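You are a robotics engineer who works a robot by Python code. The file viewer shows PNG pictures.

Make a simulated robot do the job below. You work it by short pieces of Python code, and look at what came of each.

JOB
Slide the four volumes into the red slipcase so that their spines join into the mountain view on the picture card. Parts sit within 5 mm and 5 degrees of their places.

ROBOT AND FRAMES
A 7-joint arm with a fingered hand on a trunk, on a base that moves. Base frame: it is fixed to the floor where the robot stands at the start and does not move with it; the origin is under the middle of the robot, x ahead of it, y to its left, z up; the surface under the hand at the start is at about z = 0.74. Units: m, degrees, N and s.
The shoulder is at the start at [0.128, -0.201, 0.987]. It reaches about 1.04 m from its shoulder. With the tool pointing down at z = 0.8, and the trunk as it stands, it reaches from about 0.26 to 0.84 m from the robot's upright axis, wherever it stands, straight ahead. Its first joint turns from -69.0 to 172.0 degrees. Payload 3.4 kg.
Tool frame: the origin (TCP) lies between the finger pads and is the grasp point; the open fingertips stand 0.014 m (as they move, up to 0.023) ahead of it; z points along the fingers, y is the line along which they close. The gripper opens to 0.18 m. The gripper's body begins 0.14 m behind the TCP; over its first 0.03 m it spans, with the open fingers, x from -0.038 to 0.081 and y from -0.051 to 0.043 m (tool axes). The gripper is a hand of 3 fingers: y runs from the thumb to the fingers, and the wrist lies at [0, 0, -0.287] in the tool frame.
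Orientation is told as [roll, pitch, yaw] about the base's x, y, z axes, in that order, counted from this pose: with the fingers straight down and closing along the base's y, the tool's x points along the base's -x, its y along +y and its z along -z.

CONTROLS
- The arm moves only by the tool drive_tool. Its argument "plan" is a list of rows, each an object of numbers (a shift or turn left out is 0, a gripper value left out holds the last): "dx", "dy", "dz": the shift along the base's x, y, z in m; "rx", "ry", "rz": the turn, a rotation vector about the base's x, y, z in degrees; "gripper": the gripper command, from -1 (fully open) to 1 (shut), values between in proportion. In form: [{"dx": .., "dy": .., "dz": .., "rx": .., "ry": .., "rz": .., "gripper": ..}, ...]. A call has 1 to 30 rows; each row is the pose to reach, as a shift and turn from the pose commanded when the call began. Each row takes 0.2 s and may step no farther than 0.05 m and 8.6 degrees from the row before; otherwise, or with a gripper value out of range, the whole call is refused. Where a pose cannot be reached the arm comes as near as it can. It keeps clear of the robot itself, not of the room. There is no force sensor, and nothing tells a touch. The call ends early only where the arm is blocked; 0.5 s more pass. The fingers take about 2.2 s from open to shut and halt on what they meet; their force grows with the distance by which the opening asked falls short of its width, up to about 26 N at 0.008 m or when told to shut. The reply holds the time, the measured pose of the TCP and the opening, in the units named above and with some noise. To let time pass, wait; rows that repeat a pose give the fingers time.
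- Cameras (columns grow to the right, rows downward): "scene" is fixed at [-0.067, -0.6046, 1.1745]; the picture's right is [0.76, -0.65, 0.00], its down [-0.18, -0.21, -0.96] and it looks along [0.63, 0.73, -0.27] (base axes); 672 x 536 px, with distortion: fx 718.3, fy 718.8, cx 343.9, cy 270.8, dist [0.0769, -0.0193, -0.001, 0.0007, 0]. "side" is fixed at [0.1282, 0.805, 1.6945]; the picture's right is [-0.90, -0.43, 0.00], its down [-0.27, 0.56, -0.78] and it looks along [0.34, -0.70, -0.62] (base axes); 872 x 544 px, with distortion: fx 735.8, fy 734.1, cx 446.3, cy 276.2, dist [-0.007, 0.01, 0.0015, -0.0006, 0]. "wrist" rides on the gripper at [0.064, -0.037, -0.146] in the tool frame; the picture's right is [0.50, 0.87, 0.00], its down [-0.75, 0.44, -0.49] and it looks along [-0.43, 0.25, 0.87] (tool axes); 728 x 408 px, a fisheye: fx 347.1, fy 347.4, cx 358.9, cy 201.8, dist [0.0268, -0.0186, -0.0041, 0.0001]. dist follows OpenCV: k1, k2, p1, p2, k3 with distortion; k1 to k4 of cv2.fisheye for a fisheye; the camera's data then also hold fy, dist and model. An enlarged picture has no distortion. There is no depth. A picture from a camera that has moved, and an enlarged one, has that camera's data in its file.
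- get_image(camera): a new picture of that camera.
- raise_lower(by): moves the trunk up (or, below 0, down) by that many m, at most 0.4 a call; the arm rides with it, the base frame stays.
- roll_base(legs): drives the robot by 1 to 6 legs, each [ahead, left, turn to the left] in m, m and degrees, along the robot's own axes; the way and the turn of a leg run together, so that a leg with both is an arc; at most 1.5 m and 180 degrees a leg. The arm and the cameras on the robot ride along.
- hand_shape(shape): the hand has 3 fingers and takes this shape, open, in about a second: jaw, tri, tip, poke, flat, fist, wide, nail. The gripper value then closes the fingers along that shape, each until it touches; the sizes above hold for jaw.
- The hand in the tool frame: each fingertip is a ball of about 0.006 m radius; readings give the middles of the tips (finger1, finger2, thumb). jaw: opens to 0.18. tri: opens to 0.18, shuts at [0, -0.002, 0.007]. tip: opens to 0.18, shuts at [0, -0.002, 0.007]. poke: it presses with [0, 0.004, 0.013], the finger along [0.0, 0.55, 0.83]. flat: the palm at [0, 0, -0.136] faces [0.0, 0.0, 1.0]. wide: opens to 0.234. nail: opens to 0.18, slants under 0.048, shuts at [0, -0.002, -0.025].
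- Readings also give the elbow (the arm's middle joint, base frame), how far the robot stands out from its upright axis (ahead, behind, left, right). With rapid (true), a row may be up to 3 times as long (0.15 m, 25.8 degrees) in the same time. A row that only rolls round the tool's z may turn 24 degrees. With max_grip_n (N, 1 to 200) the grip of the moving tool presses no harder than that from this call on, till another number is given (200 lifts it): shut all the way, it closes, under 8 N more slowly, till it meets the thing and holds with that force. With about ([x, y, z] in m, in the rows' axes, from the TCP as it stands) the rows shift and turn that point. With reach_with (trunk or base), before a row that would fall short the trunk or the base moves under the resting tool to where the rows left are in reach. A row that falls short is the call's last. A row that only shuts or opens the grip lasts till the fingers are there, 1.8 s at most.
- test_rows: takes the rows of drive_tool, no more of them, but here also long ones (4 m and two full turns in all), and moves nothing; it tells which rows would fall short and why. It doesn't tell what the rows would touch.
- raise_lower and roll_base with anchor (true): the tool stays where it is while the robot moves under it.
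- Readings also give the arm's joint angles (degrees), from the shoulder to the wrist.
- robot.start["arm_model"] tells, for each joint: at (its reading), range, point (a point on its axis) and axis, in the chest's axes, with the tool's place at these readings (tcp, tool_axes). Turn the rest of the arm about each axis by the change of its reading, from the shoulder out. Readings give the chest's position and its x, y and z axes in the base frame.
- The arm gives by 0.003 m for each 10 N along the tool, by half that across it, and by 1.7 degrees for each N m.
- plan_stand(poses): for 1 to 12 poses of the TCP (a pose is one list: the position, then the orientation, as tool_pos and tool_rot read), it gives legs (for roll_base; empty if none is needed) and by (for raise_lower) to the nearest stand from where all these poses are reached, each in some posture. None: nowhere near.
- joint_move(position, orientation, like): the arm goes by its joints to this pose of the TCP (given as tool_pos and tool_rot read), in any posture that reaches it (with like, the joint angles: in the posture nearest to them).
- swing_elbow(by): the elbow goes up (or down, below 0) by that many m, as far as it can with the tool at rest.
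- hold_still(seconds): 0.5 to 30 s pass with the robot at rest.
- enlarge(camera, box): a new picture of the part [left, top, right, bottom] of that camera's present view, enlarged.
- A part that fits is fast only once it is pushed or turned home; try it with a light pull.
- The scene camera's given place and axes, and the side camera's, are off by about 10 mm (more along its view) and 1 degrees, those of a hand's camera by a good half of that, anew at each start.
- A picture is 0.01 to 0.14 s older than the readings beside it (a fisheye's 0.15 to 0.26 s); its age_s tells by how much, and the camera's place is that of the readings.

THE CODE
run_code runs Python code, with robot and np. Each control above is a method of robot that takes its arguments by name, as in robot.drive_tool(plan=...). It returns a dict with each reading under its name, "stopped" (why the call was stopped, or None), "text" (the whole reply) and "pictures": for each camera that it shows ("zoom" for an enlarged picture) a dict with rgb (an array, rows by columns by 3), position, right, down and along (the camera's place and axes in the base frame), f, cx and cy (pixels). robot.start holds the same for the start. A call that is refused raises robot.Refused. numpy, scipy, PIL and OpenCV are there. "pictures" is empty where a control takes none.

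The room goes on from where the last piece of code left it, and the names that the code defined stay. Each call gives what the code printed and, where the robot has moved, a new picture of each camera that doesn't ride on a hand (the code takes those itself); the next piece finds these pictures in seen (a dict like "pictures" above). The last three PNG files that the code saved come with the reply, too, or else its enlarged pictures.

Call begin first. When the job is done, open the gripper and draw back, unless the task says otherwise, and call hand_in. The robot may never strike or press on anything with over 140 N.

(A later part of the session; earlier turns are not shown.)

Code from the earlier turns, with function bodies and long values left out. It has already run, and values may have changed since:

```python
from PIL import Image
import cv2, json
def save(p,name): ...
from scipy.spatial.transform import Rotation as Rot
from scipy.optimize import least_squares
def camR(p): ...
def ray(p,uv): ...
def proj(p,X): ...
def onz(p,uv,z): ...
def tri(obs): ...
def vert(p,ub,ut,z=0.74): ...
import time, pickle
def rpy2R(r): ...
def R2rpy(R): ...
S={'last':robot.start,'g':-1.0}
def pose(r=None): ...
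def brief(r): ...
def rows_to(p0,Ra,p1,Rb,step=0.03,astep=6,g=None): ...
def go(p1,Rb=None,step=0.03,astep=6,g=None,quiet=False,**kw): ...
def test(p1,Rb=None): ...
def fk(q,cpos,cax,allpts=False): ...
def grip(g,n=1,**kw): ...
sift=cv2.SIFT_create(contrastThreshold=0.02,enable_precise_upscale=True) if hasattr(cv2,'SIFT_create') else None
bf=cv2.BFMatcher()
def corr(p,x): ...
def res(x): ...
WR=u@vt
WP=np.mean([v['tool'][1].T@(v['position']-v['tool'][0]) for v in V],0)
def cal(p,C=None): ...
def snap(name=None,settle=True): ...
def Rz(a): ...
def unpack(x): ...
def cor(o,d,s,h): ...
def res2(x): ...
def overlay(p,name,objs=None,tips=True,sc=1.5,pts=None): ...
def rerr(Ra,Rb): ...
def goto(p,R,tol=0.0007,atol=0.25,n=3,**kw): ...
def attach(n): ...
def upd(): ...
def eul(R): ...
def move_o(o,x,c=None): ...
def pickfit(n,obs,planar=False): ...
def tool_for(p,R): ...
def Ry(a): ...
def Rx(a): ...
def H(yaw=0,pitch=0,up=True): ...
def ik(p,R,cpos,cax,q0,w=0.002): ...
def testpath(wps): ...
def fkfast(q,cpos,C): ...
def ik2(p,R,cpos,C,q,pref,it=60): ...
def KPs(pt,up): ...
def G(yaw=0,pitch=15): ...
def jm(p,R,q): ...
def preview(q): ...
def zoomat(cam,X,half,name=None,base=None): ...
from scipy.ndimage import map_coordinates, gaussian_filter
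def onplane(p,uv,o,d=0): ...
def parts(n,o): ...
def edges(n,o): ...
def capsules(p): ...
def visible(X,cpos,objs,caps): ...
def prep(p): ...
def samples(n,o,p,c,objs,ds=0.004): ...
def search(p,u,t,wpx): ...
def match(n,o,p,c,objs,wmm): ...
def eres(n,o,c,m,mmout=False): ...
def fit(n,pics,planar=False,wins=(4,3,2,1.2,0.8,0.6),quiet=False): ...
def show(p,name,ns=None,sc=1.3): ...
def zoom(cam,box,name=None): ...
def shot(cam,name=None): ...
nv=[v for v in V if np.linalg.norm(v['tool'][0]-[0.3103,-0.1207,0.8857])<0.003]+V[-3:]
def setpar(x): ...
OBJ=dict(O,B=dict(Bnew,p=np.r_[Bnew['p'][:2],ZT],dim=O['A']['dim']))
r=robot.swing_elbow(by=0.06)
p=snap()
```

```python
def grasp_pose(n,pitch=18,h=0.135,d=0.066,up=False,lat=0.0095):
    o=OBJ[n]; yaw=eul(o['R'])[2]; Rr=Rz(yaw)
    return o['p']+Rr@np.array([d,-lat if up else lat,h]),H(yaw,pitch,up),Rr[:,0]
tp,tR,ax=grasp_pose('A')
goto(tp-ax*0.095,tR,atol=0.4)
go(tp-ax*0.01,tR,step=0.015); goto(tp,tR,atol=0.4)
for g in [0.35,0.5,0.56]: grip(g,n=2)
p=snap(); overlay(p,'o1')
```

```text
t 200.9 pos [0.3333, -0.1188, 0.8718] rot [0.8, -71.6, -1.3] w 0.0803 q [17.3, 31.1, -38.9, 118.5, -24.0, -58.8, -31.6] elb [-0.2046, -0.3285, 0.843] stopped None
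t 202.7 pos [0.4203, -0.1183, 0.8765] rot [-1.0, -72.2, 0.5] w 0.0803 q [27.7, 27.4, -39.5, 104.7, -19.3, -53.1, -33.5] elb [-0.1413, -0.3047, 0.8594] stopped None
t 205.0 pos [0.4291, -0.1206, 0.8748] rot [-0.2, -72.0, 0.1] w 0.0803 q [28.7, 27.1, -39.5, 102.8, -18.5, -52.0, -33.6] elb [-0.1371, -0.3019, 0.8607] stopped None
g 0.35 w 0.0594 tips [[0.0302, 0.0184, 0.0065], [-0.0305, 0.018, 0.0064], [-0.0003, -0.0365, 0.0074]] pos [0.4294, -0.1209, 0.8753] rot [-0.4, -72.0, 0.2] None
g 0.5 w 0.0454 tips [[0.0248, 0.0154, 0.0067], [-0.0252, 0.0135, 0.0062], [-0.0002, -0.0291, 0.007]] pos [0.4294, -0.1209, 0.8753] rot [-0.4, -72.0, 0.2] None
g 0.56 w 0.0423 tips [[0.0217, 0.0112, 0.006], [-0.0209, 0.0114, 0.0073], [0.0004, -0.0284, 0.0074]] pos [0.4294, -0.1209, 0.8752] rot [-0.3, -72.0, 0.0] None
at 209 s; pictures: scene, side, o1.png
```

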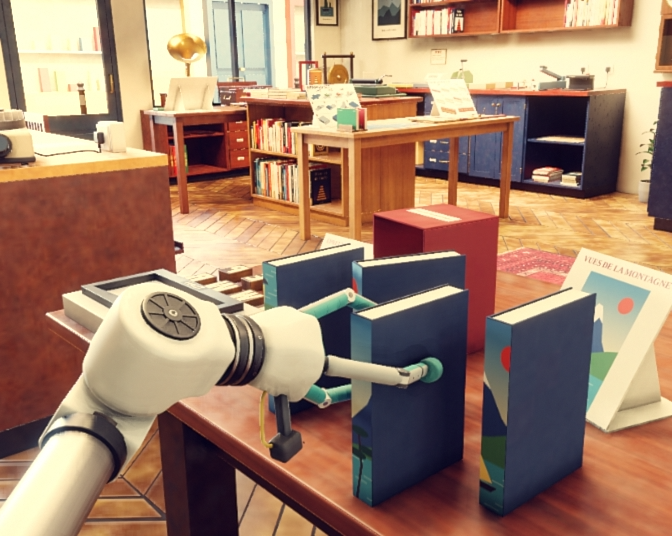

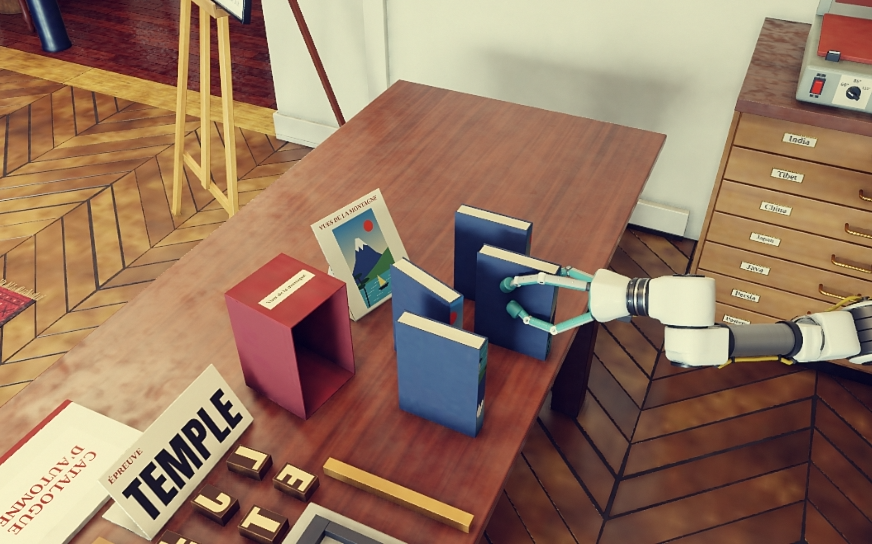

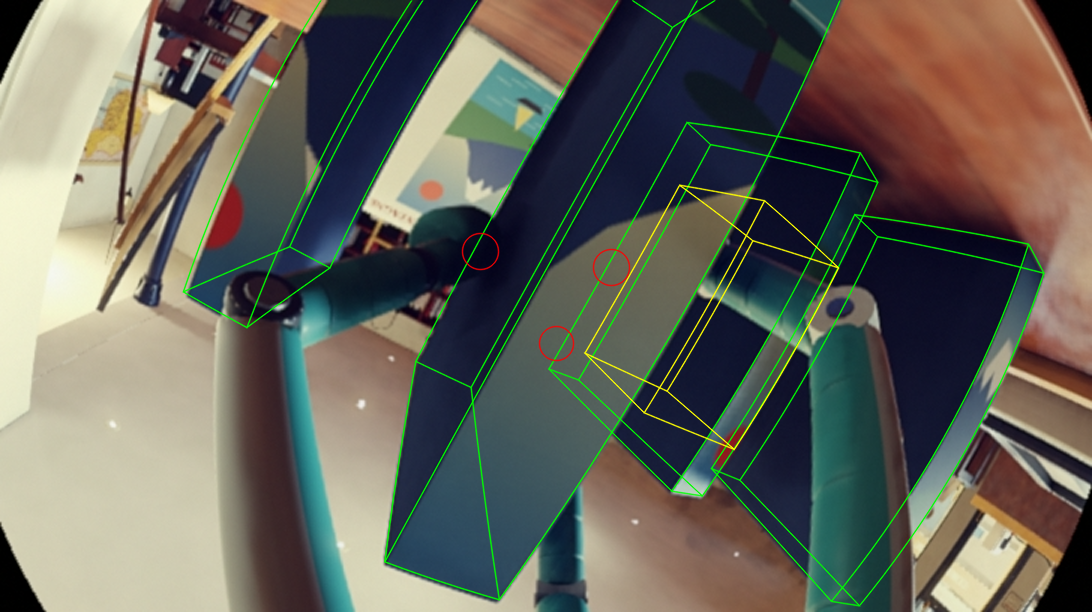

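```python
for g in [0.6,0.65]: grip(g,n=3)
attach('A')
go(pose()[0]+[0,0,0.015],tR,step=0.005)
def corners(o): return [cor(o,d,s,h) for d in (0,1) for s in (1,-1) for h in (0,1)]
def inview(cam,X):
    b=robot.start['pictures'][cam]; u=proj(cal(dict(b,cam=cam)),np.array(X)); return u
def zfix(cam,X,m=10):
    u=inview(cam,X); Hh,Ww=robot.start['pictures'][cam]['rgb'].shape[:2]
    lo=np.maximum(u.min(0)-m,0); hi=np.minimum(u.max(0)+m,[Ww,Hh]); return zoom(cam,[lo[0],lo[1],hi[0],hi[1]])
def look(n,planar=False,cams=('wrist','side','scene'),wins=(4,3,2,1.2,0.8,0.6),disp=True):
    S['last']=robot.hold_still(seconds=0.5); upd(); ps=[]
    for c in cams: ps.append(shot('wrist') if c=='wrist' else zfix(c,corners(OBJ[n])))
    fit(n,ps,planar,wins)
    if S.get('held') and S['held'][0]==n: attach(n)
    if disp:
        for i,p in enumerate(ps): show(p,'o%d'%(i+1),sc=1.2)
    return ps
ps=look('A'); print(S['held'][1], S['last']['fingertips'])
```

```text
g 0.6 w 0.0367 tips [[0.0135, 0.0109, 0.0045], [-0.0131, 0.0111, 0.005], [-0.0005, -0.027, 0.0073]] pos [0.4294, -0.1209, 0.8753] rot [-0.3, -72.0, 0.0] None
g 0.65 w 0.0347 tips [[0.007, 0.01, 0.0045], [-0.0072, 0.0098, 0.0042], [-0.0005, -0.027, 0.0073]] pos [0.4294, -0.1205, 0.8751] rot [-0.4, -72.0, 0.2] None
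t 213.4 pos [0.4303, -0.1215, 0.8887] rot [0.0, -71.8, -0.1] w 0.0347 q [29.8, 27.5, -39.5, 104.5, -16.8, -54.0, -34.6] elb [-0.1316, -0.3043, 0.8644] stopped None
A [ 0.3674 -0.1339  0.7501] [-1.0234 -1.6046  2.3614] moved [ 2.6 -4.7 -3.4] n,rms [(132, 0.5), (322, 0.23), (352, 0.32)]
[ 0.1516 -0.0126 -0.0166] [[0.0075, 0.0099, 0.0033], [-0.0052, 0.0112, 0.003], [-0.0005, -0.027, 0.0073]]
at 214 s; pictures: scene, side, o1.png, o2.png, o3.png
```

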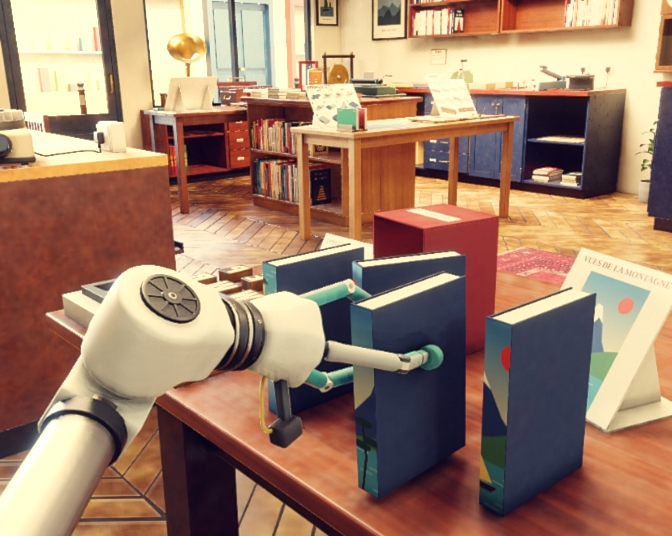

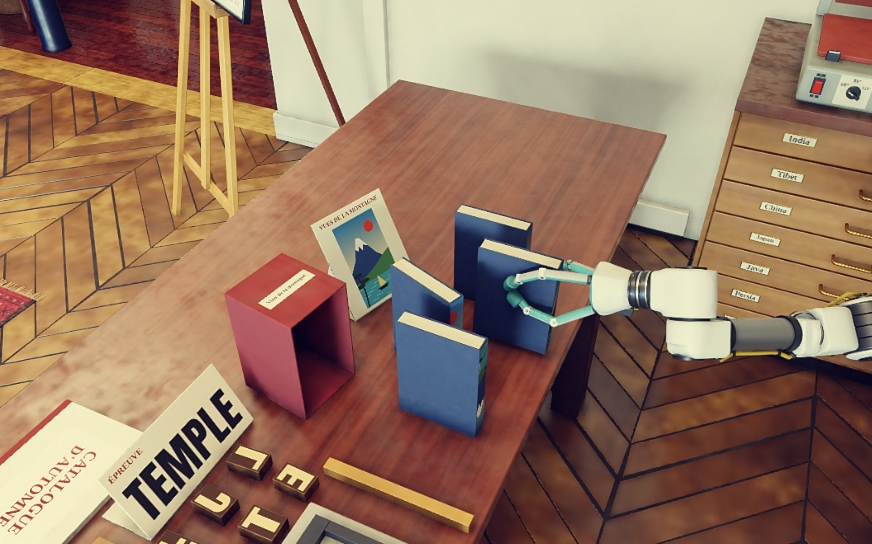

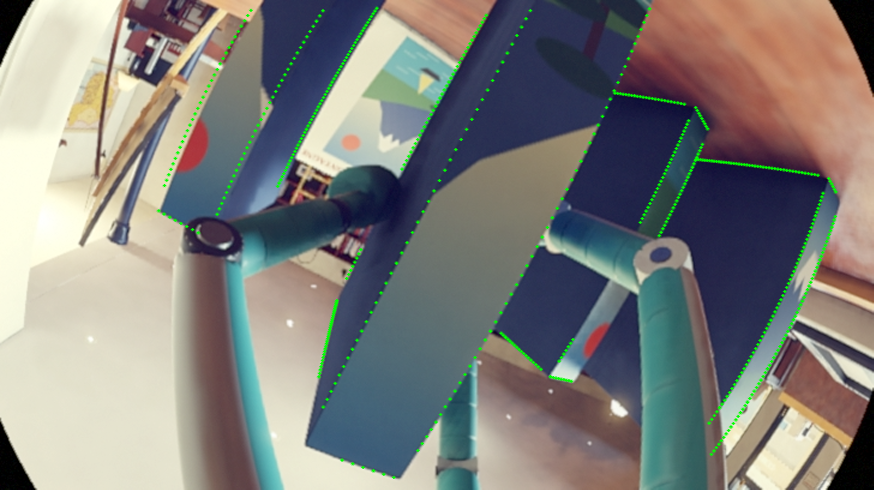

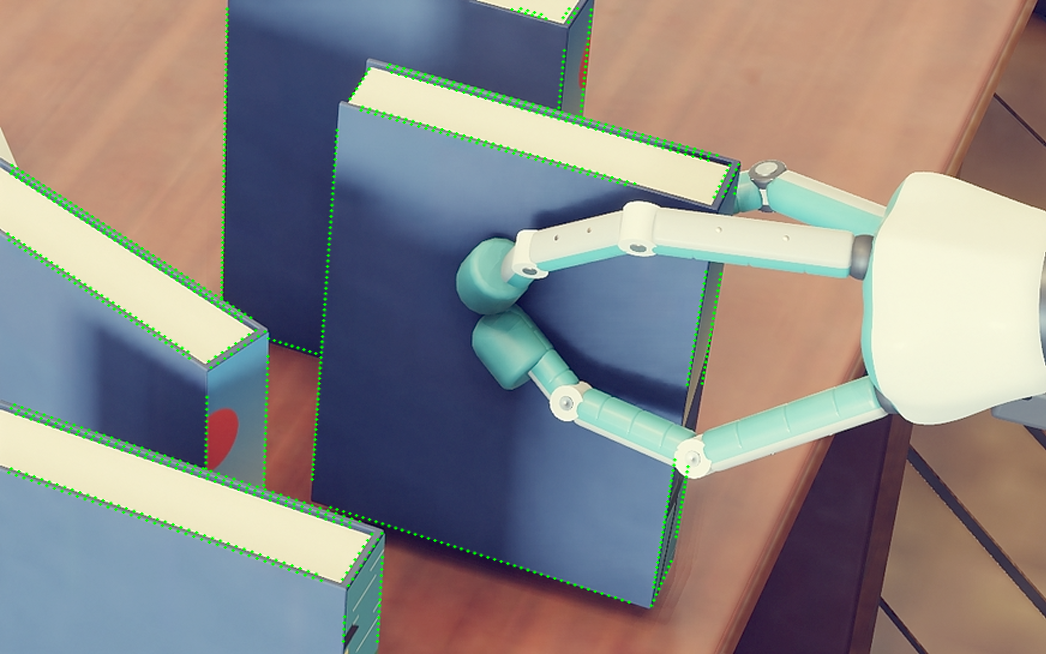

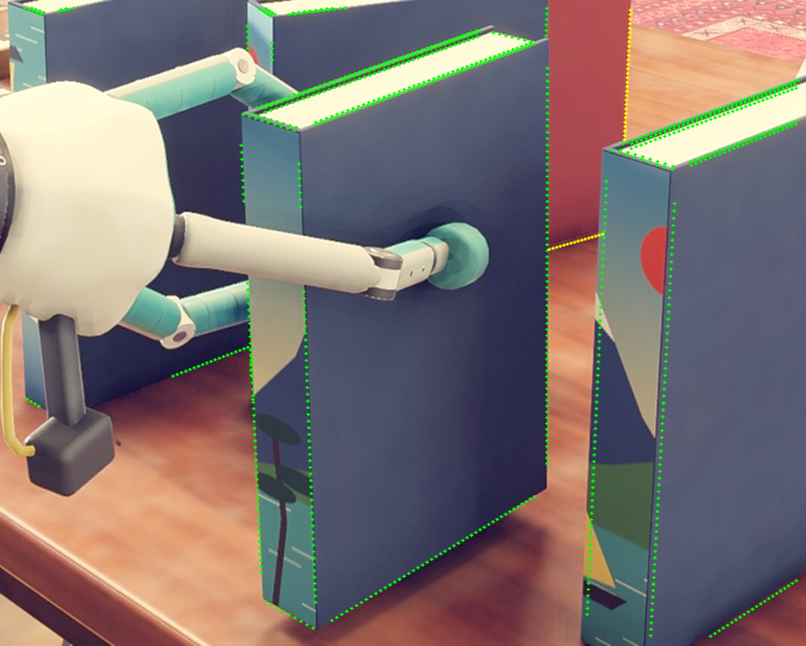

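```python
go((0.425,-0.12,1.0),tR,step=0.02); go((0.40,-0.115,1.125),tR,step=0.02)
r=robot.roll_base(legs=[[0.135,0.25,0]]); S['last']=r; brief(r); print(r['robot x, y, heading'])
ps=look('A',cams=('wrist','side')); print(S['held'][1], S['last']['fingertips'])
```

```text
t 215.5 pos [0.4243, -0.1195, 0.9981] rot [0.0, -71.8, -0.1] w 0.0346 q [39.2, 28.9, -39.0, 114.1, -6.0, -68.4, -40.9] elb [-0.0835, -0.3126, 0.8977] stopped None
t 217.4 pos [0.4009, -0.1132, 1.127] rot [-0.1, -71.9, -0.1] w 0.0348 q [52.4, 27.8, -37.2, 121.7, 4.4, -85.6, -45.5] elb [-0.0255, -0.3063, 0.9518] stopped None
t 220.3 pos [0.536, 0.124, 1.125] rot [0.6, -72.1, -0.8] w 0.0347 q [51.9, 28.3, -36.8, 121.8, 4.4, -84.9, -45.5] elb [0.1058, -0.0647, 0.9524] stopped None
[-0.2108, 0.3018, 0.6]
A [0.4763 0.1268 0.9872] [-0.9237 -2.1677  3.0543] moved [ 2.2 -0.5 -0.1] n,rms [(93, 0.4), (324, 0.21)]
[ 0.1511 -0.0131 -0.0145] [[0.0074, 0.0097, 0.0027], [-0.005, 0.0109, 0.0033], [-0.0005, -0.027, 0.0073]]
at 221 s; pictures: scene, side, o1.png, o2.png
```

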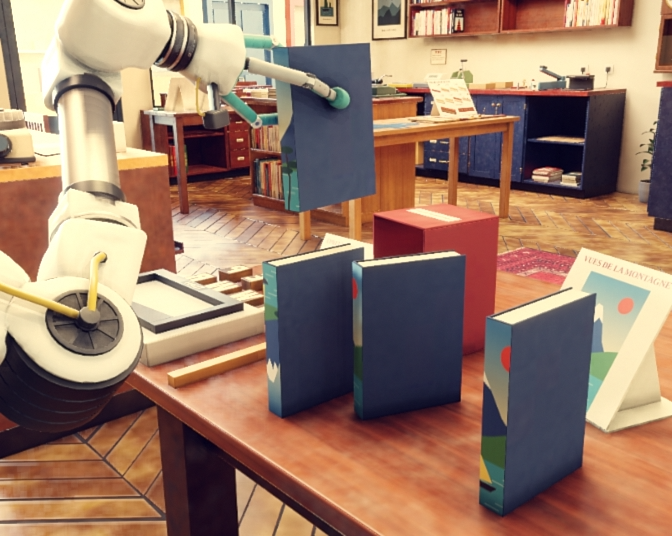

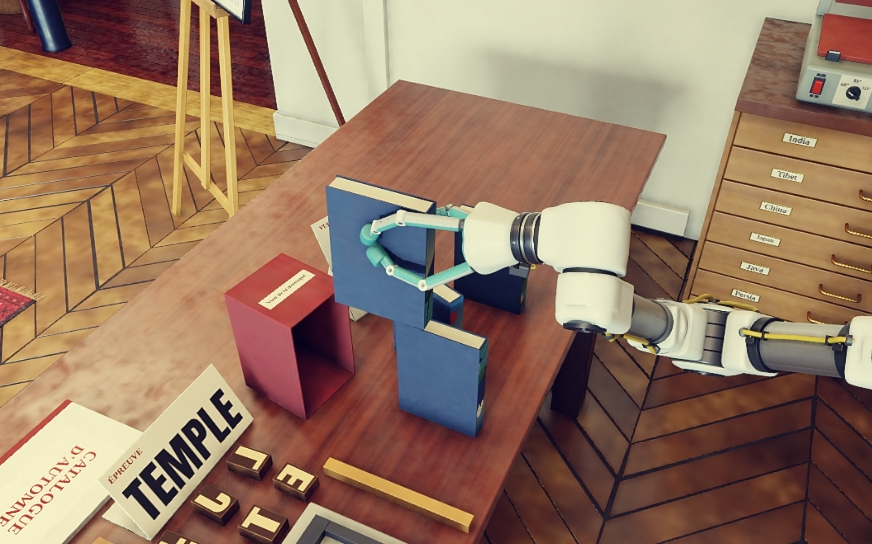

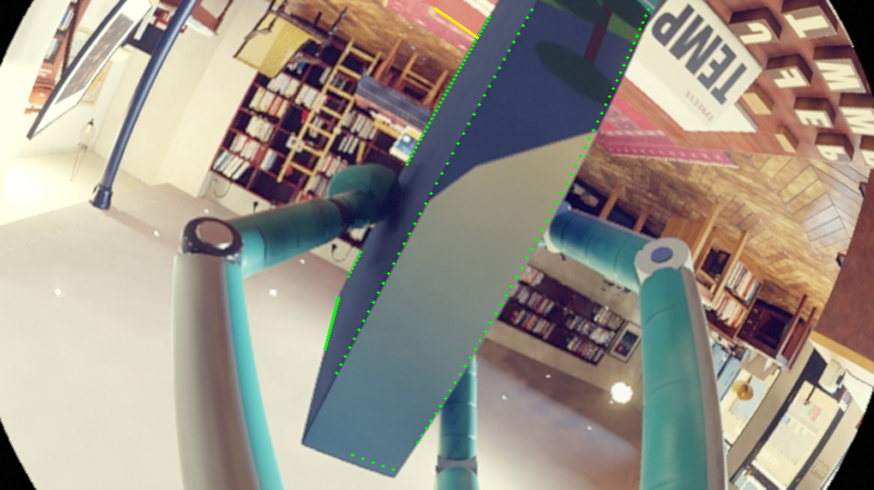

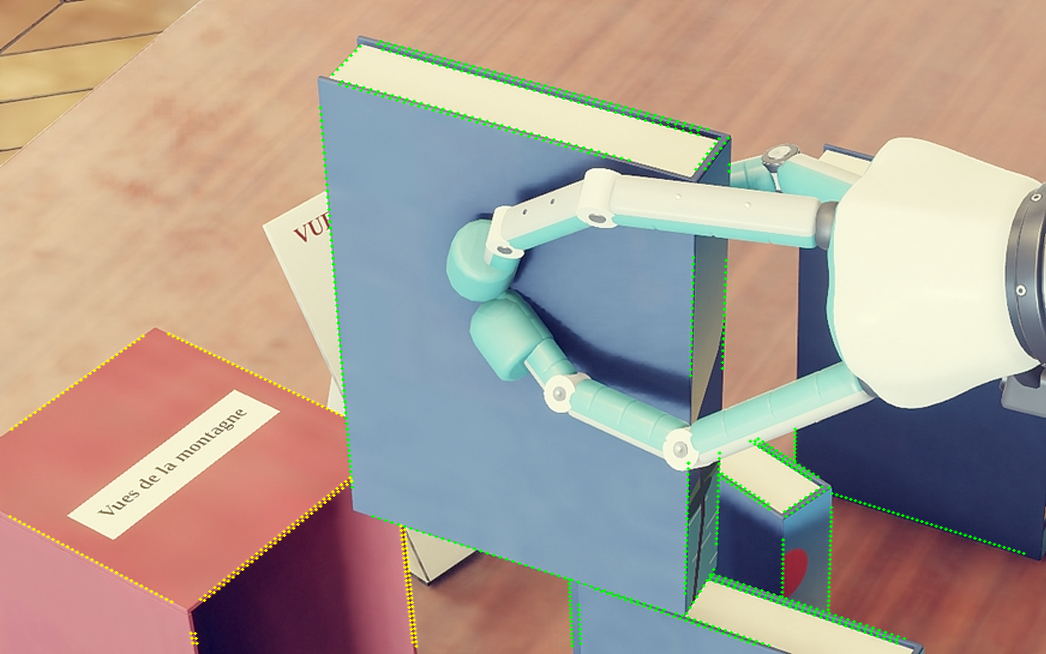

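```python
def inK(o):
    K=OBJ['K']; return K['R'].T@(o['p']-K['p']),eul(K['R'].T@o['R'])
def ktarget(d,lat,z,e=(0,0,0)):
    K=OBJ['K']; return K['p']+K['R']@np.array([d,lat,z]),K['R']@Rot.from_euler('xyz',e,degrees=True).as_matrix()
def report(n):
    K=OBJ['K']; o=OBJ[n]; p,e=inK(o); print(n,'in case: p',np.round(p*1e3,1),'rpy',np.round(e,2))
    for nm,c in [('fore L bot',(1,1,0)),('fore L top',(1,1,1)),('fore R bot',(1,-1,0)),('fore R top',(1,-1,1)),('spine L bot',(0,1,0)),('spine L top',(0,1,1))]:
        print('  ',nm,np.round(K['R'].T@(cor(o,*c)-K['p'])*1e3,1),end='')
    print()
tp,tR=tool_for(*ktarget(-0.165,0.042,0.24)); go(tp,tR,step=0.02,astep=3)
tp,tR=tool_for(*ktarget(-0.165,0.042,0.03)); print(test(tp,tR).split('\n')[0]); go(tp,tR,step=0.02)
r=robot.swing_elbow(by=0.06); S['last']=r; brief(r)
tp,tR=tool_for(*ktarget(-0.16,0.042,0.008)); go(tp,tR,step=0.01)
ps=look('A'); report('A')
```

```text
t 222.9 pos [0.5719, 0.1744, 1.1145] rot [1.8, -70.0, -13.5] w 0.0347 q [59.1, 15.8, -45.4, 107.0, -8.4, -93.1, -37.8] elb [0.1501, 0.017, 0.9688] stopped None
every row is in reach
t 226.7 pos [0.5728, 0.1943, 0.9075] rot [1.5, -69.9, -13.4] w 0.0345 q [42.0, 18.1, -53.0, 97.5, -23.6, -74.8, -22.1] elb [0.0749, 0.0066, 0.8847] stopped None
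t 228.0 pos [0.5729, 0.1945, 0.9074] rot [1.6, -69.9, -13.4] w 0.0345 q [54.7, 27.1, -71.7, 99.2, -14.6, -79.1, -6.6] elb [0.1146, -0.0484, 0.9484] stopped None
t 229.1 pos [0.576, 0.1885, 0.8863] rot [1.7, -69.9, -13.4] w 0.0347 q [53.2, 27.4, -72.0, 96.9, -16.2, -76.4, -5.0] elb [0.106, -0.0471, 0.9406] stopped None
A [0.5124 0.1924 0.747 ] [ 0.4373 -0.8579 -9.54  ] moved [ 3.   2.2 -2.1] n,rms [(117, 0.3), (316, 0.21), (208, 0.29)]
A in case: p [-159.    44.7    7.5] rpy [ 0.44 -0.86 -0.84]
   fore L bot [-19.3  57.3   9.7]   fore L top [-22.3  55.8 209.2]   fore R bot [-19.7  28.    9.5]   fore R top [-22.7  26.5 209. ]   spine L bot [-158.8   59.4    7.6]   spine L top [-161.8   57.9  207.1]
at 230 s; pictures: scene, side, o1.png, o2.png, o3.png
```

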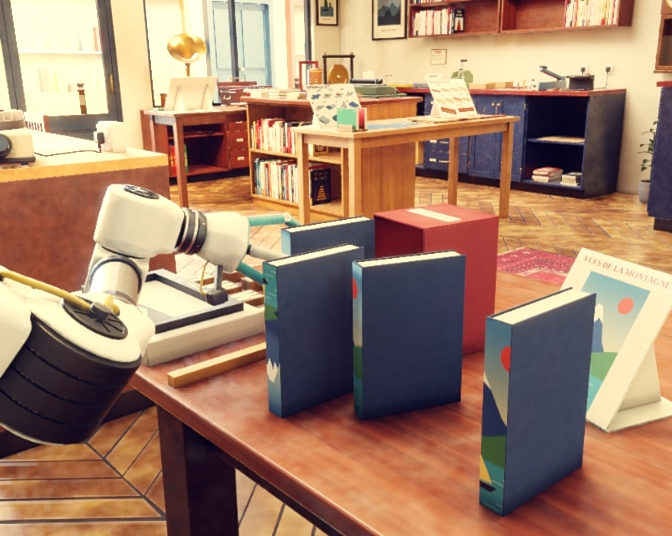

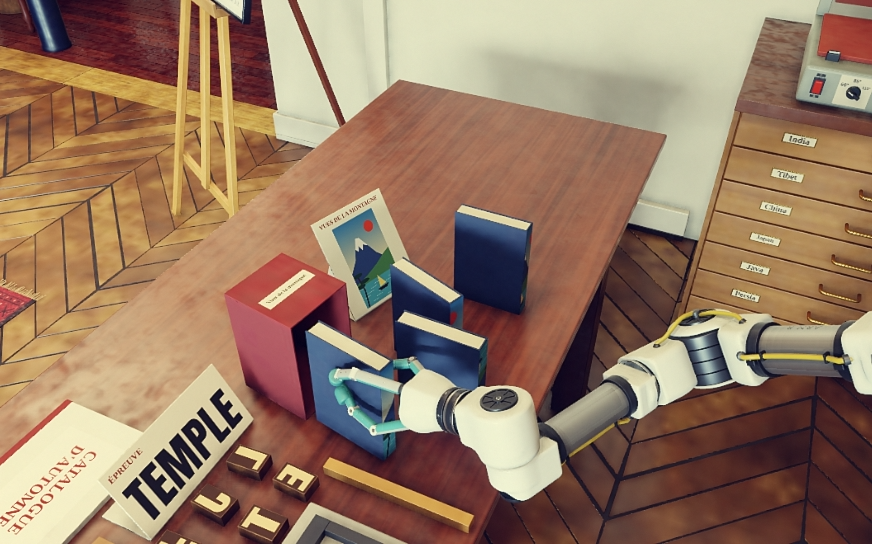

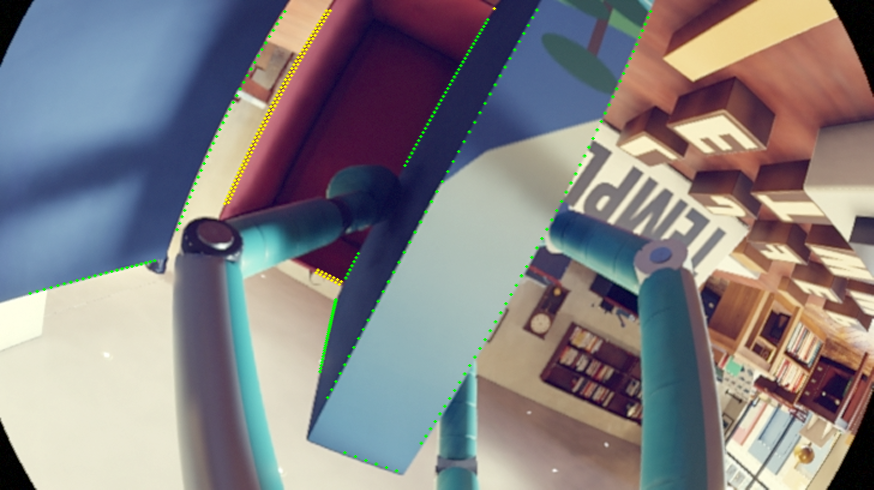

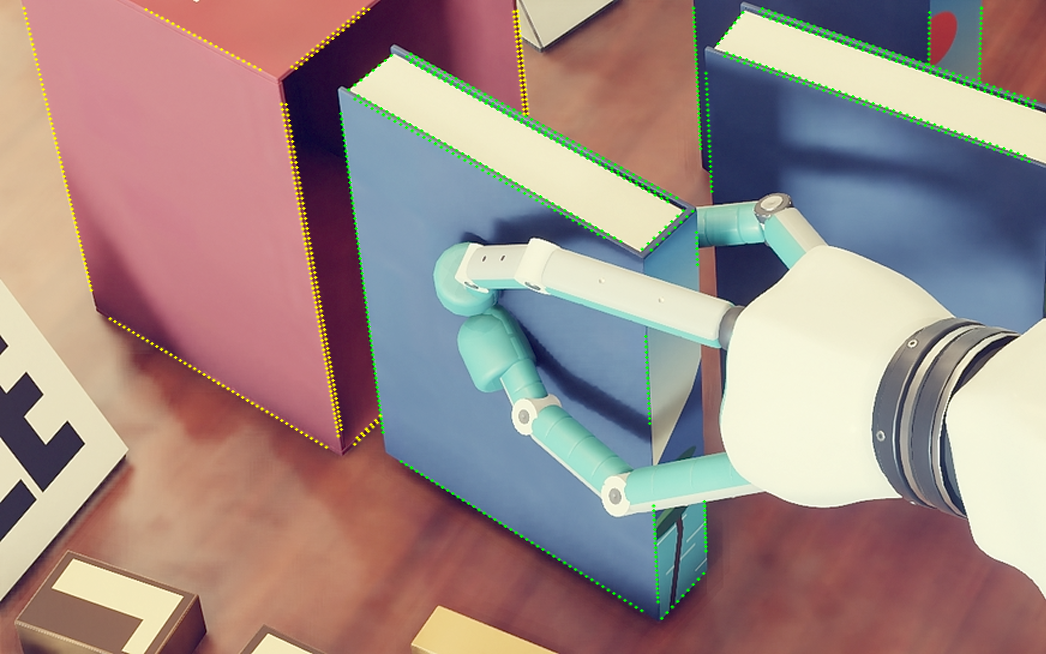

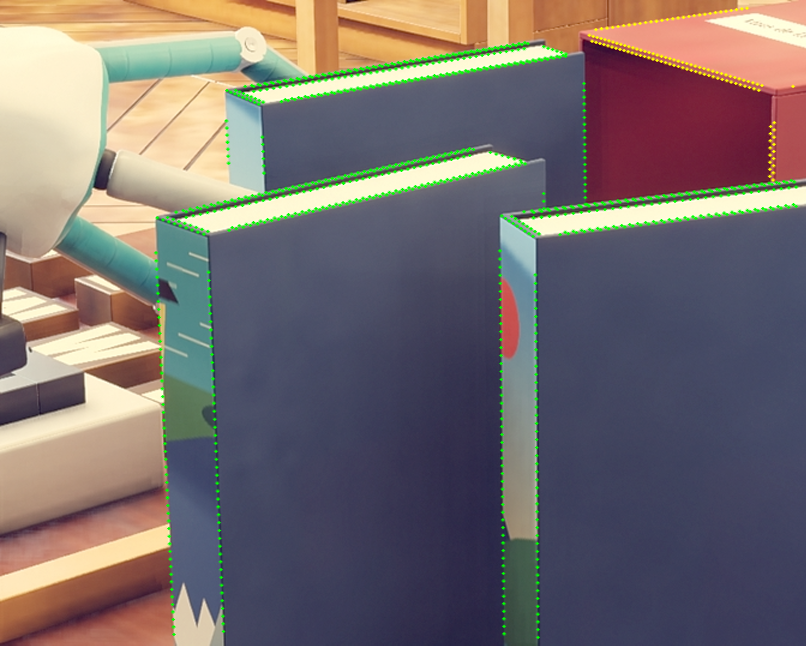

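```python
def place(d,lat,z,e=(0,0,0),step=0.004,**kw):
    tp,tR=tool_for(*ktarget(d,lat,z,e)); return go(tp,tR,step=step,astep=1,**kw)
place(-0.147,0.0425,0.0045)
ps=look('A',disp=False); report('A')
place(-0.144,0.0425,0.0045)
ps=look('A'); report('A')
```

```text
t 230.8 pos [0.5899, 0.186, 0.882] rot [-0.7, -69.0, -10.2] w 0.0343 q [54.1, 27.4, -71.9, 94.8, -14.5, -73.8, -6.4] elb [0.1112, -0.0509, 0.9474] stopped None
A [0.5253 0.1888 0.744 ] [ 0.2566 -0.5465 -8.7953] moved [1.3 1.2 0.1] n,rms [(131, 0.28), (314, 0.23), (200, 0.32)]
A in case: p [-145.6   43.     4.5] rpy [ 0.26 -0.55 -0.09]
   fore L bot [-6.1 57.5  5.9]   fore L top [ -8.   56.6 205.4]   fore R bot [-6.1 28.1  5.8]   fore R top [ -8.   27.3 205.3]   spine L bot [-145.6   57.7    4.6]   spine L top [-147.5   56.8  204.1]
t 232.1 pos [0.5936, 0.1854, 0.8801] rot [-1.4, -68.7, -9.4] w 0.0343 q [54.4, 27.1, -71.8, 94.1, -13.8, -73.6, -6.9] elb [0.1107, -0.0464, 0.9464] stopped None
A [0.5306 0.1819 0.7411] [-1.0687 -1.7486 -6.608 ] moved [ 2.6 -5.7 -1.7] n,rms [(71, 0.14), (275, 0.34), (198, 0.32)]
A in case: p [-139.4   37.1    1.6] rpy [-1.07 -1.75  2.09]
   fore L bot [-0.6 56.8  5.6]   fore L top [ -6.8  60.3 204.9]   fore R bot [ 0.5 27.5  6.1]   fore R top [ -5.7  31.  205.5]   spine L bot [-139.9   51.7    1.3]   spine L top [-146.1   55.2  200.7]
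at 233 s; pictures: scene, side, o1.png, o2.png, o3.png
```

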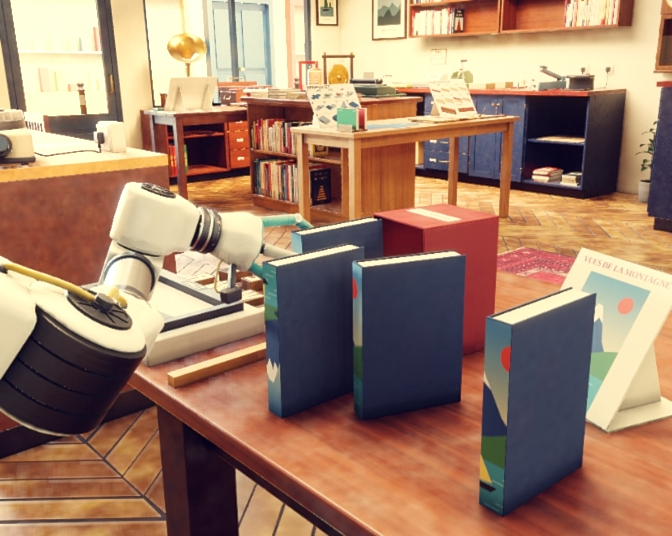

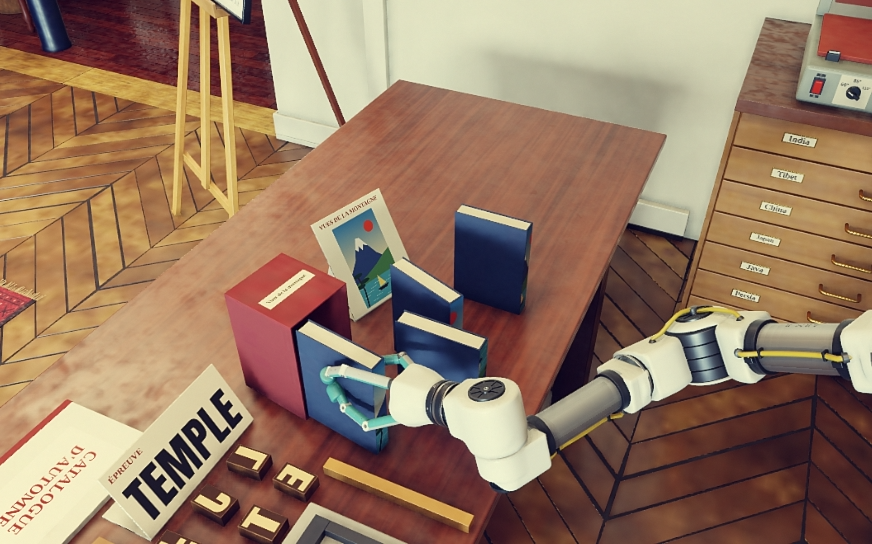

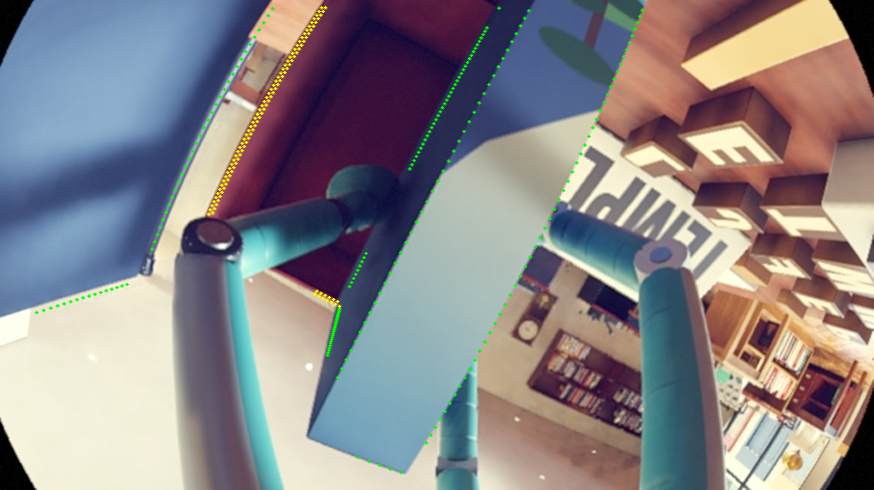

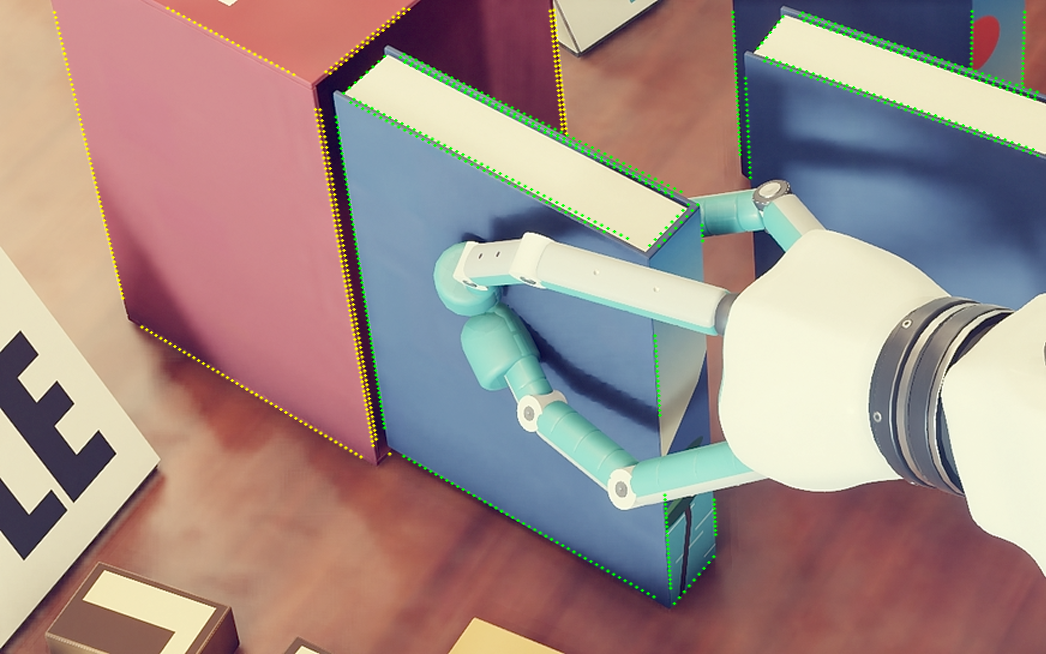

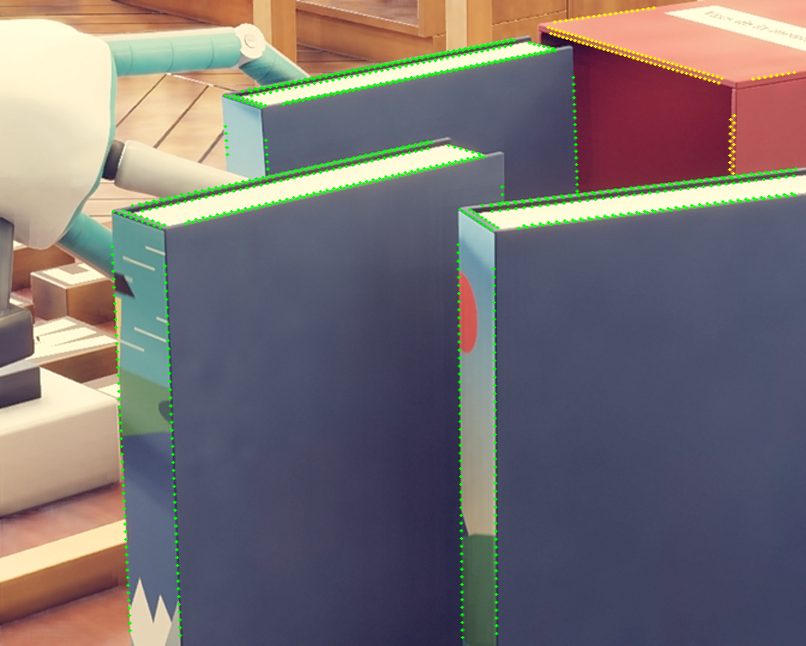

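```python
def nudge(c,y):
    q=dict(c); W=Rot.from_rotvec(y[3:6]).as_matrix(); q['right'],q['down'],q['along']=camR(c)@W.T; q['position']=c['position']+y[:3]; return q
def score(n,o,p,c,objs):
    idx,ss,u,t,mm=samples(n,o,p,c,objs)
    if len(u)<3: return 0.,0
    im=prep(p); nrm=np.c_[-t[:,1],t[:,0]]; d=0
    for a in (-2,0,2):
        q1=u+nrm*0.7+t*a; q2=u-nrm*0.7+t*a
        d=d+np.stack([map_coordinates(im[...,ch],q1.T[::-1],order=1,mode='nearest')-map_coordinates(im[...,ch],q2.T[::-1],order=1,mode='nearest') for ch in range(3)],1)/3
    return float(np.sqrt(np.minimum(np.linalg.norm(d,axis=1),50)).sum()),len(u)
def fitm(free,pics,wins,objs):
    # free: {name: planar?}; all wrist pictures share one small pose correction
    objs=dict(objs); base=[cal(p) for p in pics]; y=np.zeros(6); hasw=any(p['cam']=='wrist' for p in pics)
    def full(x,pl): return np.array([x[0],x[1],0,0,0,x[2]]) if pl else x
    def cams(y): return [nudge(c,y) if p['cam']=='wrist' else c for p,c in zip(pics,base)]
    for wmm in wins:
        cs=cams(y); ms=[]
        for i,(p,c) in enumerate(zip(pics,cs)):
            for n in objs:
                if n in free or p['cam']=='wrist':
                    m=match(n,objs[n],p,c,objs,wmm)
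                    if m: ms.append((i,n,m))
        def up(x):
            O=dict(objs); k=6
            for n,pl in free.items(): m=3 if pl else 6; O[n]=move_o(objs[n],full(x[k:k+m],pl)); k+=m
            return O
        def f(x):
            O=up(x); cs=cams(x[:6]); r=np.concatenate([eres(n,O[n],cs[i],m) for i,n,m in ms]); a=max(1,wmm)
            r=np.sign(r)*a*np.sqrt(np.log1p((r/a)**2))
            return np.r_[r,x[:3]/0.0003,x[3:6]/0.001,x[6:]*200]
        s=least_squares(f,np.r_[y,np.zeros(sum(3 if pl else 6 for pl in free.values()))],x_scale=0.002,max_nfev=8); y=s.x[:6]; objs=up(s.x)
    cs=cams(y); sc=np.array([score(n,objs[n],p,c,objs) for p,c in zip(pics,cs) for n in free])
    return objs,y,sc[:,0].sum()/max(1,sc[:,1].sum()),cs
def fit2(free,pics,starts=((1.0,0.8,0.6),(2,1.5,1.0,0.7,0.6),(4,3,2,1.2,0.8,0.6))):
    best=None; L=[]
    for w in starts:
        r=fitm(free,pics,w,OBJ); L.append(round(r[2],3))
        if best is None or r[2]>best[2]: best=r
    for n in free: print(n,best[0][n]['p'],np.round(eul(best[0][n]['R']),2),'moved',np.round((cor(best[0][n],.5,0,.5)-cor(OBJ[n],.5,0,.5))*1e3,1)); OBJ[n]=best[0][n]
    print('scores',L,'cam',np.round(best[1][:3]*1e3,1),np.round(np.degrees(best[1][3:]),2))
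    for p,c in zip(pics,best[3]): p['fitc']=c
def show(p,name,ns=None,sc=1.3):
    c=p.get('fitc') or cal(p); im=cv2.resize((np.clip(np.asarray(p['rgb'])/255,0,1)**0.7*255).astype(np.uint8),None,fx=sc,fy=sc,interpolation=cv2.INTER_CUBIC)
    for n in (ns or OBJ):
        idx,ss,u,t,mm=samples(n,OBJ[n],p,c,OBJ,ds=0.005)
        for a in u: cv2.circle(im,tuple(np.round(((a+0.5)*sc-0.5)*16).astype(int)),14,(0,255,0) if n!='K' else (255,255,0),-1,cv2.LINE_AA,4)
    Image.fromarray(im).save(name+'.png')
def look(free,cams=('wrist','side','scene'),disp=True,extra=(),starts=None,wbox=(170,0,560,408)):
    if isinstance(free,str): free={free:False}
    S['last']=robot.hold_still(seconds=0.5); upd(); ps=[]
    X=[x for n in list(free)+list(extra) for x in corners(OBJ[n])]
    for c in cams: ps.append(zoom('wrist',wbox) if c=='wrist' else zfix(c,X))
    t0=time.time()
    if starts: fit2(free,ps,starts)
    else: fit2(free,ps)
    if S.get('held') and S['held'][0] in free: attach(S['held'][0])
    if disp:
        for i,p in enumerate(ps): show(p,'o%d'%(i+1),sc=1.15)
    return ps
OBJ['A']=dict(OBJ['A'],**dict(zip('pR',ktarget(-0.1435,0.0428,0.004)))); attach('A')
ps=look('A'); report('A')
```

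```text
A [0.5288 0.185  0.742 ] [-0.81 -0.83 -7.83] moved [ 0.4 -0.6 -0.5]
scores [np.float64(4.335), np.float64(5.133), np.float64(6.123)] cam [ 0.4  1.7 -0.2] [-0.1  -0.08 -0.05]
A in case: p [-141.6   39.8    2.5] rpy [-0.81 -0.83  0.87]
   fore L bot [-2.3 56.6  4.4]   fore L top [ -5.2  59.4 203.8]   fore R bot [-1.9 27.3  4.8]   fore R top [ -4.8  30.1 204.2]   spine L bot [-141.8   54.5    2.3]   spine L top [-144.8   57.3  201.8]
at 233 s; pictures: scene, side, o1.png, o2.png, o3.png
```

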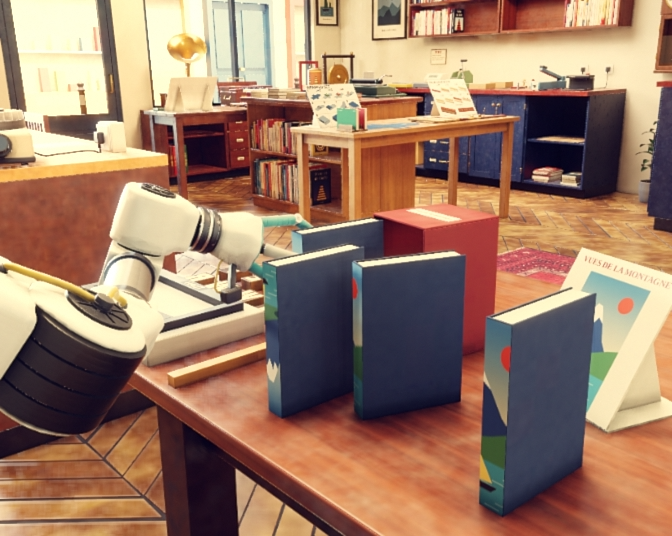

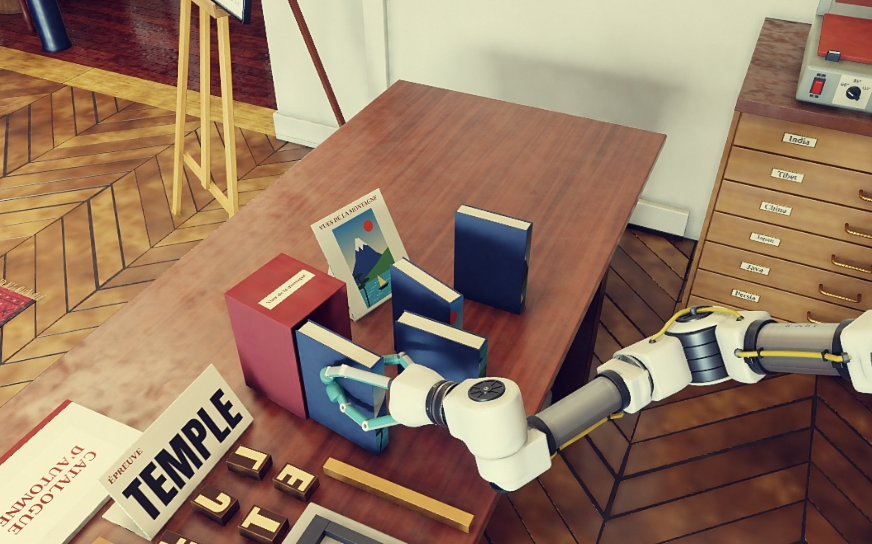

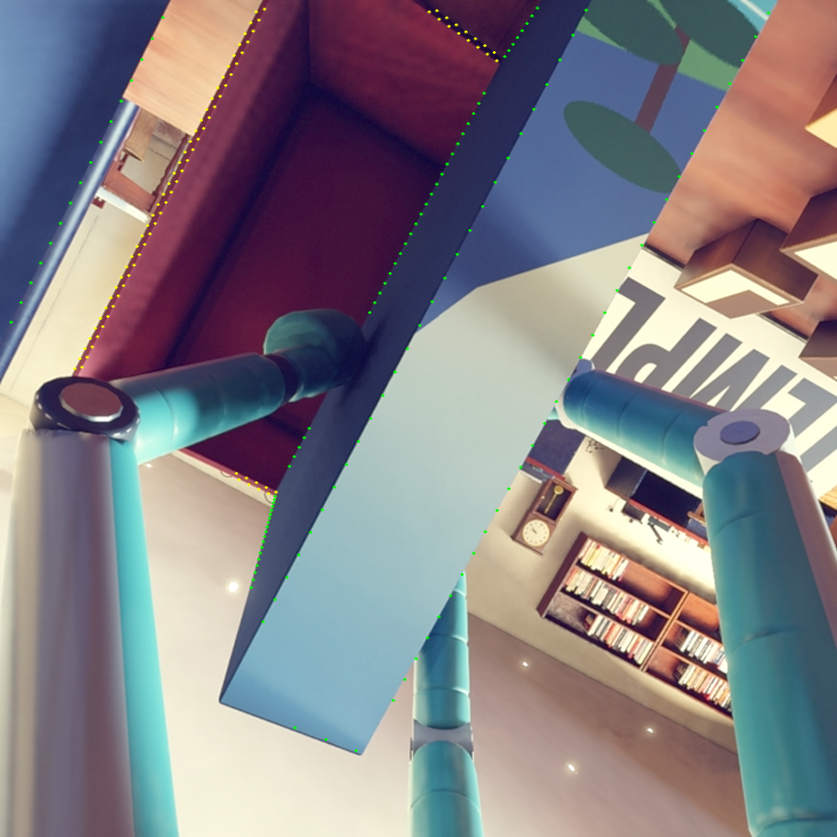

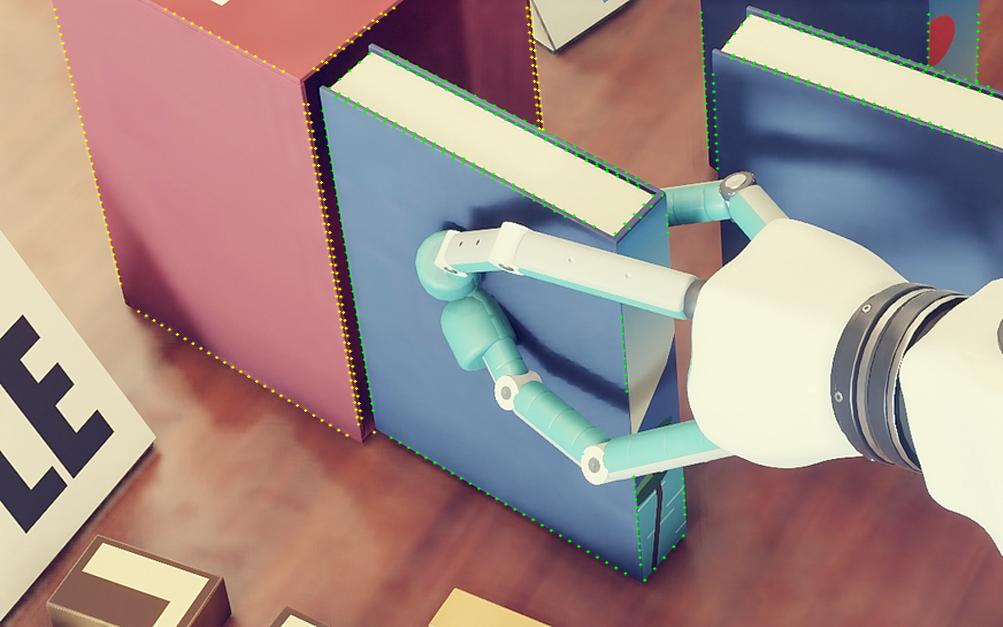

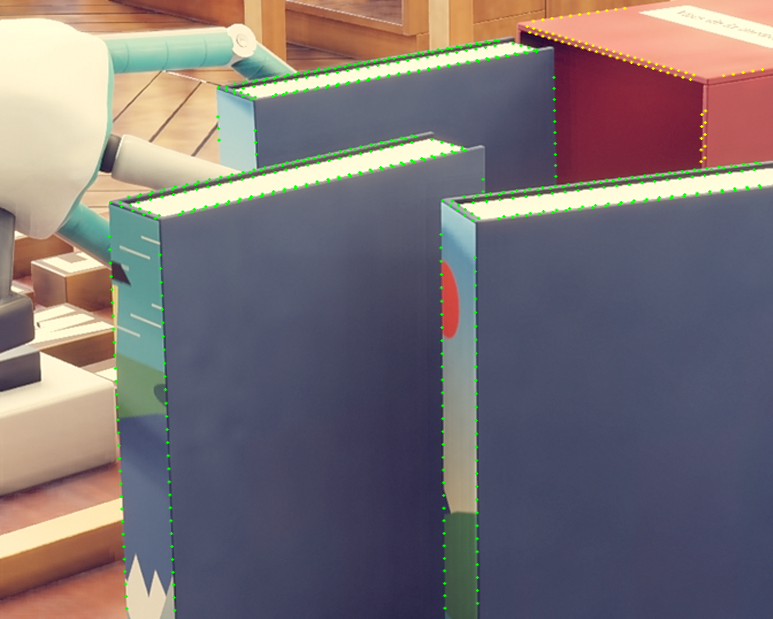

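```python
ref=nv[-1]
def feats(p):
    if 'F' not in p:
        g=cv2.cvtColor(np.asarray(p['rgb']).astype(np.uint8),cv2.COLOR_RGB2GRAY); k,d=sift.detectAndCompute(g,None); p['F']=(np.array([a.pt for a in k]),d)
    return p['F']
def bgrot(a,b):
    Fa,Fb=feats(a),feats(b); ms=[m for m,n in bf.knnMatch(Fa[1],Fb[1],k=2) if m.distance<0.75*n.distance]
    d1=ray(cal(a),Fa[0][[m.queryIdx for m in ms]]); d2=ray(cal(b),Fb[0][[m.trainIdx for m in ms]])
    ok=(np.linalg.norm(d1-d2,axis=1)<0.04)&(d1[:,2]>-0.02); d1,d2=d1[ok],d2[ok]
    X=cal(a)['position']+d1*6; d1=X-cal(b)['position']; d1/=np.linalg.norm(d1,axis=1,keepdims=True)
    s=least_squares(lambda x:(Rot.from_rotvec(x).apply(d2)-d1).ravel()*347,np.zeros(3),loss='cauchy',f_scale=0.5)
    return np.round(np.degrees(s.x),2),len(d1),round(float(np.median(np.abs(s.fun))),2)
for i in range(3):
    S['last']=robot.hold_still(seconds=0.5); brief(S['last']); w=shot('wrist'); print(bgrot(ref,w), np.round(rerr(camR(w).T@WR,pose()[1]),2), w['position']-(pose()[0]+pose()[1]@WP))
print(bgrot(ref,nv[-2]),bgrot(ref,nv[-3]))
r=S['last']; a,b=fk(r['joint angles'],r['chest position'],r['chest axes']); print(a-pose()[0],rerr(b,pose()[1]))
overlay(w,'o1')
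```

```text
t 233.7 pos [0.5936, 0.1854, 0.8803] rot [-1.5, -68.6, -9.5] w 0.0347 q [54.4, 27.1, -71.8, 94.1, -13.8, -73.6, -6.9] elb [0.1107, -0.0464, 0.9464] stopped None
(array([-0.12, -0.04, -0.1 ]), 26, 0.23) [ 0.   -0.07  0.1 ] [ 0.0005 -0.002  -0.0006]
t 234.2 pos [0.5936, 0.1854, 0.8803] rot [-1.5, -68.6, -9.5] w 0.0346 q [54.4, 27.1, -71.8, 94.1, -13.8, -73.6, -6.9] elb [0.1107, -0.0464, 0.9464] stopped None
(array([-0.12, -0.04, -0.08]), 32, 0.22) [ 0.   -0.07  0.1 ] [ 0.0005 -0.002  -0.0006]
t 234.7 pos [0.5936, 0.1855, 0.8803] rot [-1.5, -68.6, -9.5] w 0.0346 q [54.4, 27.1, -71.8, 94.1, -13.8, -73.6, -6.9] elb [0.1107, -0.0464, 0.9464] stopped None
(array([-0.15, -0.06, -0.09]), 34, 0.2) [ 0.   -0.07  0.1 ] [ 0.0005 -0.0021 -0.0006]
(array([-0.24,  0.07, -0.17]), 109, 0.23) (array([-0.53, -0.14, -0.37]), 83, 0.23)
[-0.003   0.0019  0.0024] [-0.245  -0.2478  0.0141]
at 235 s; pictures: scene, side, o1.png
```

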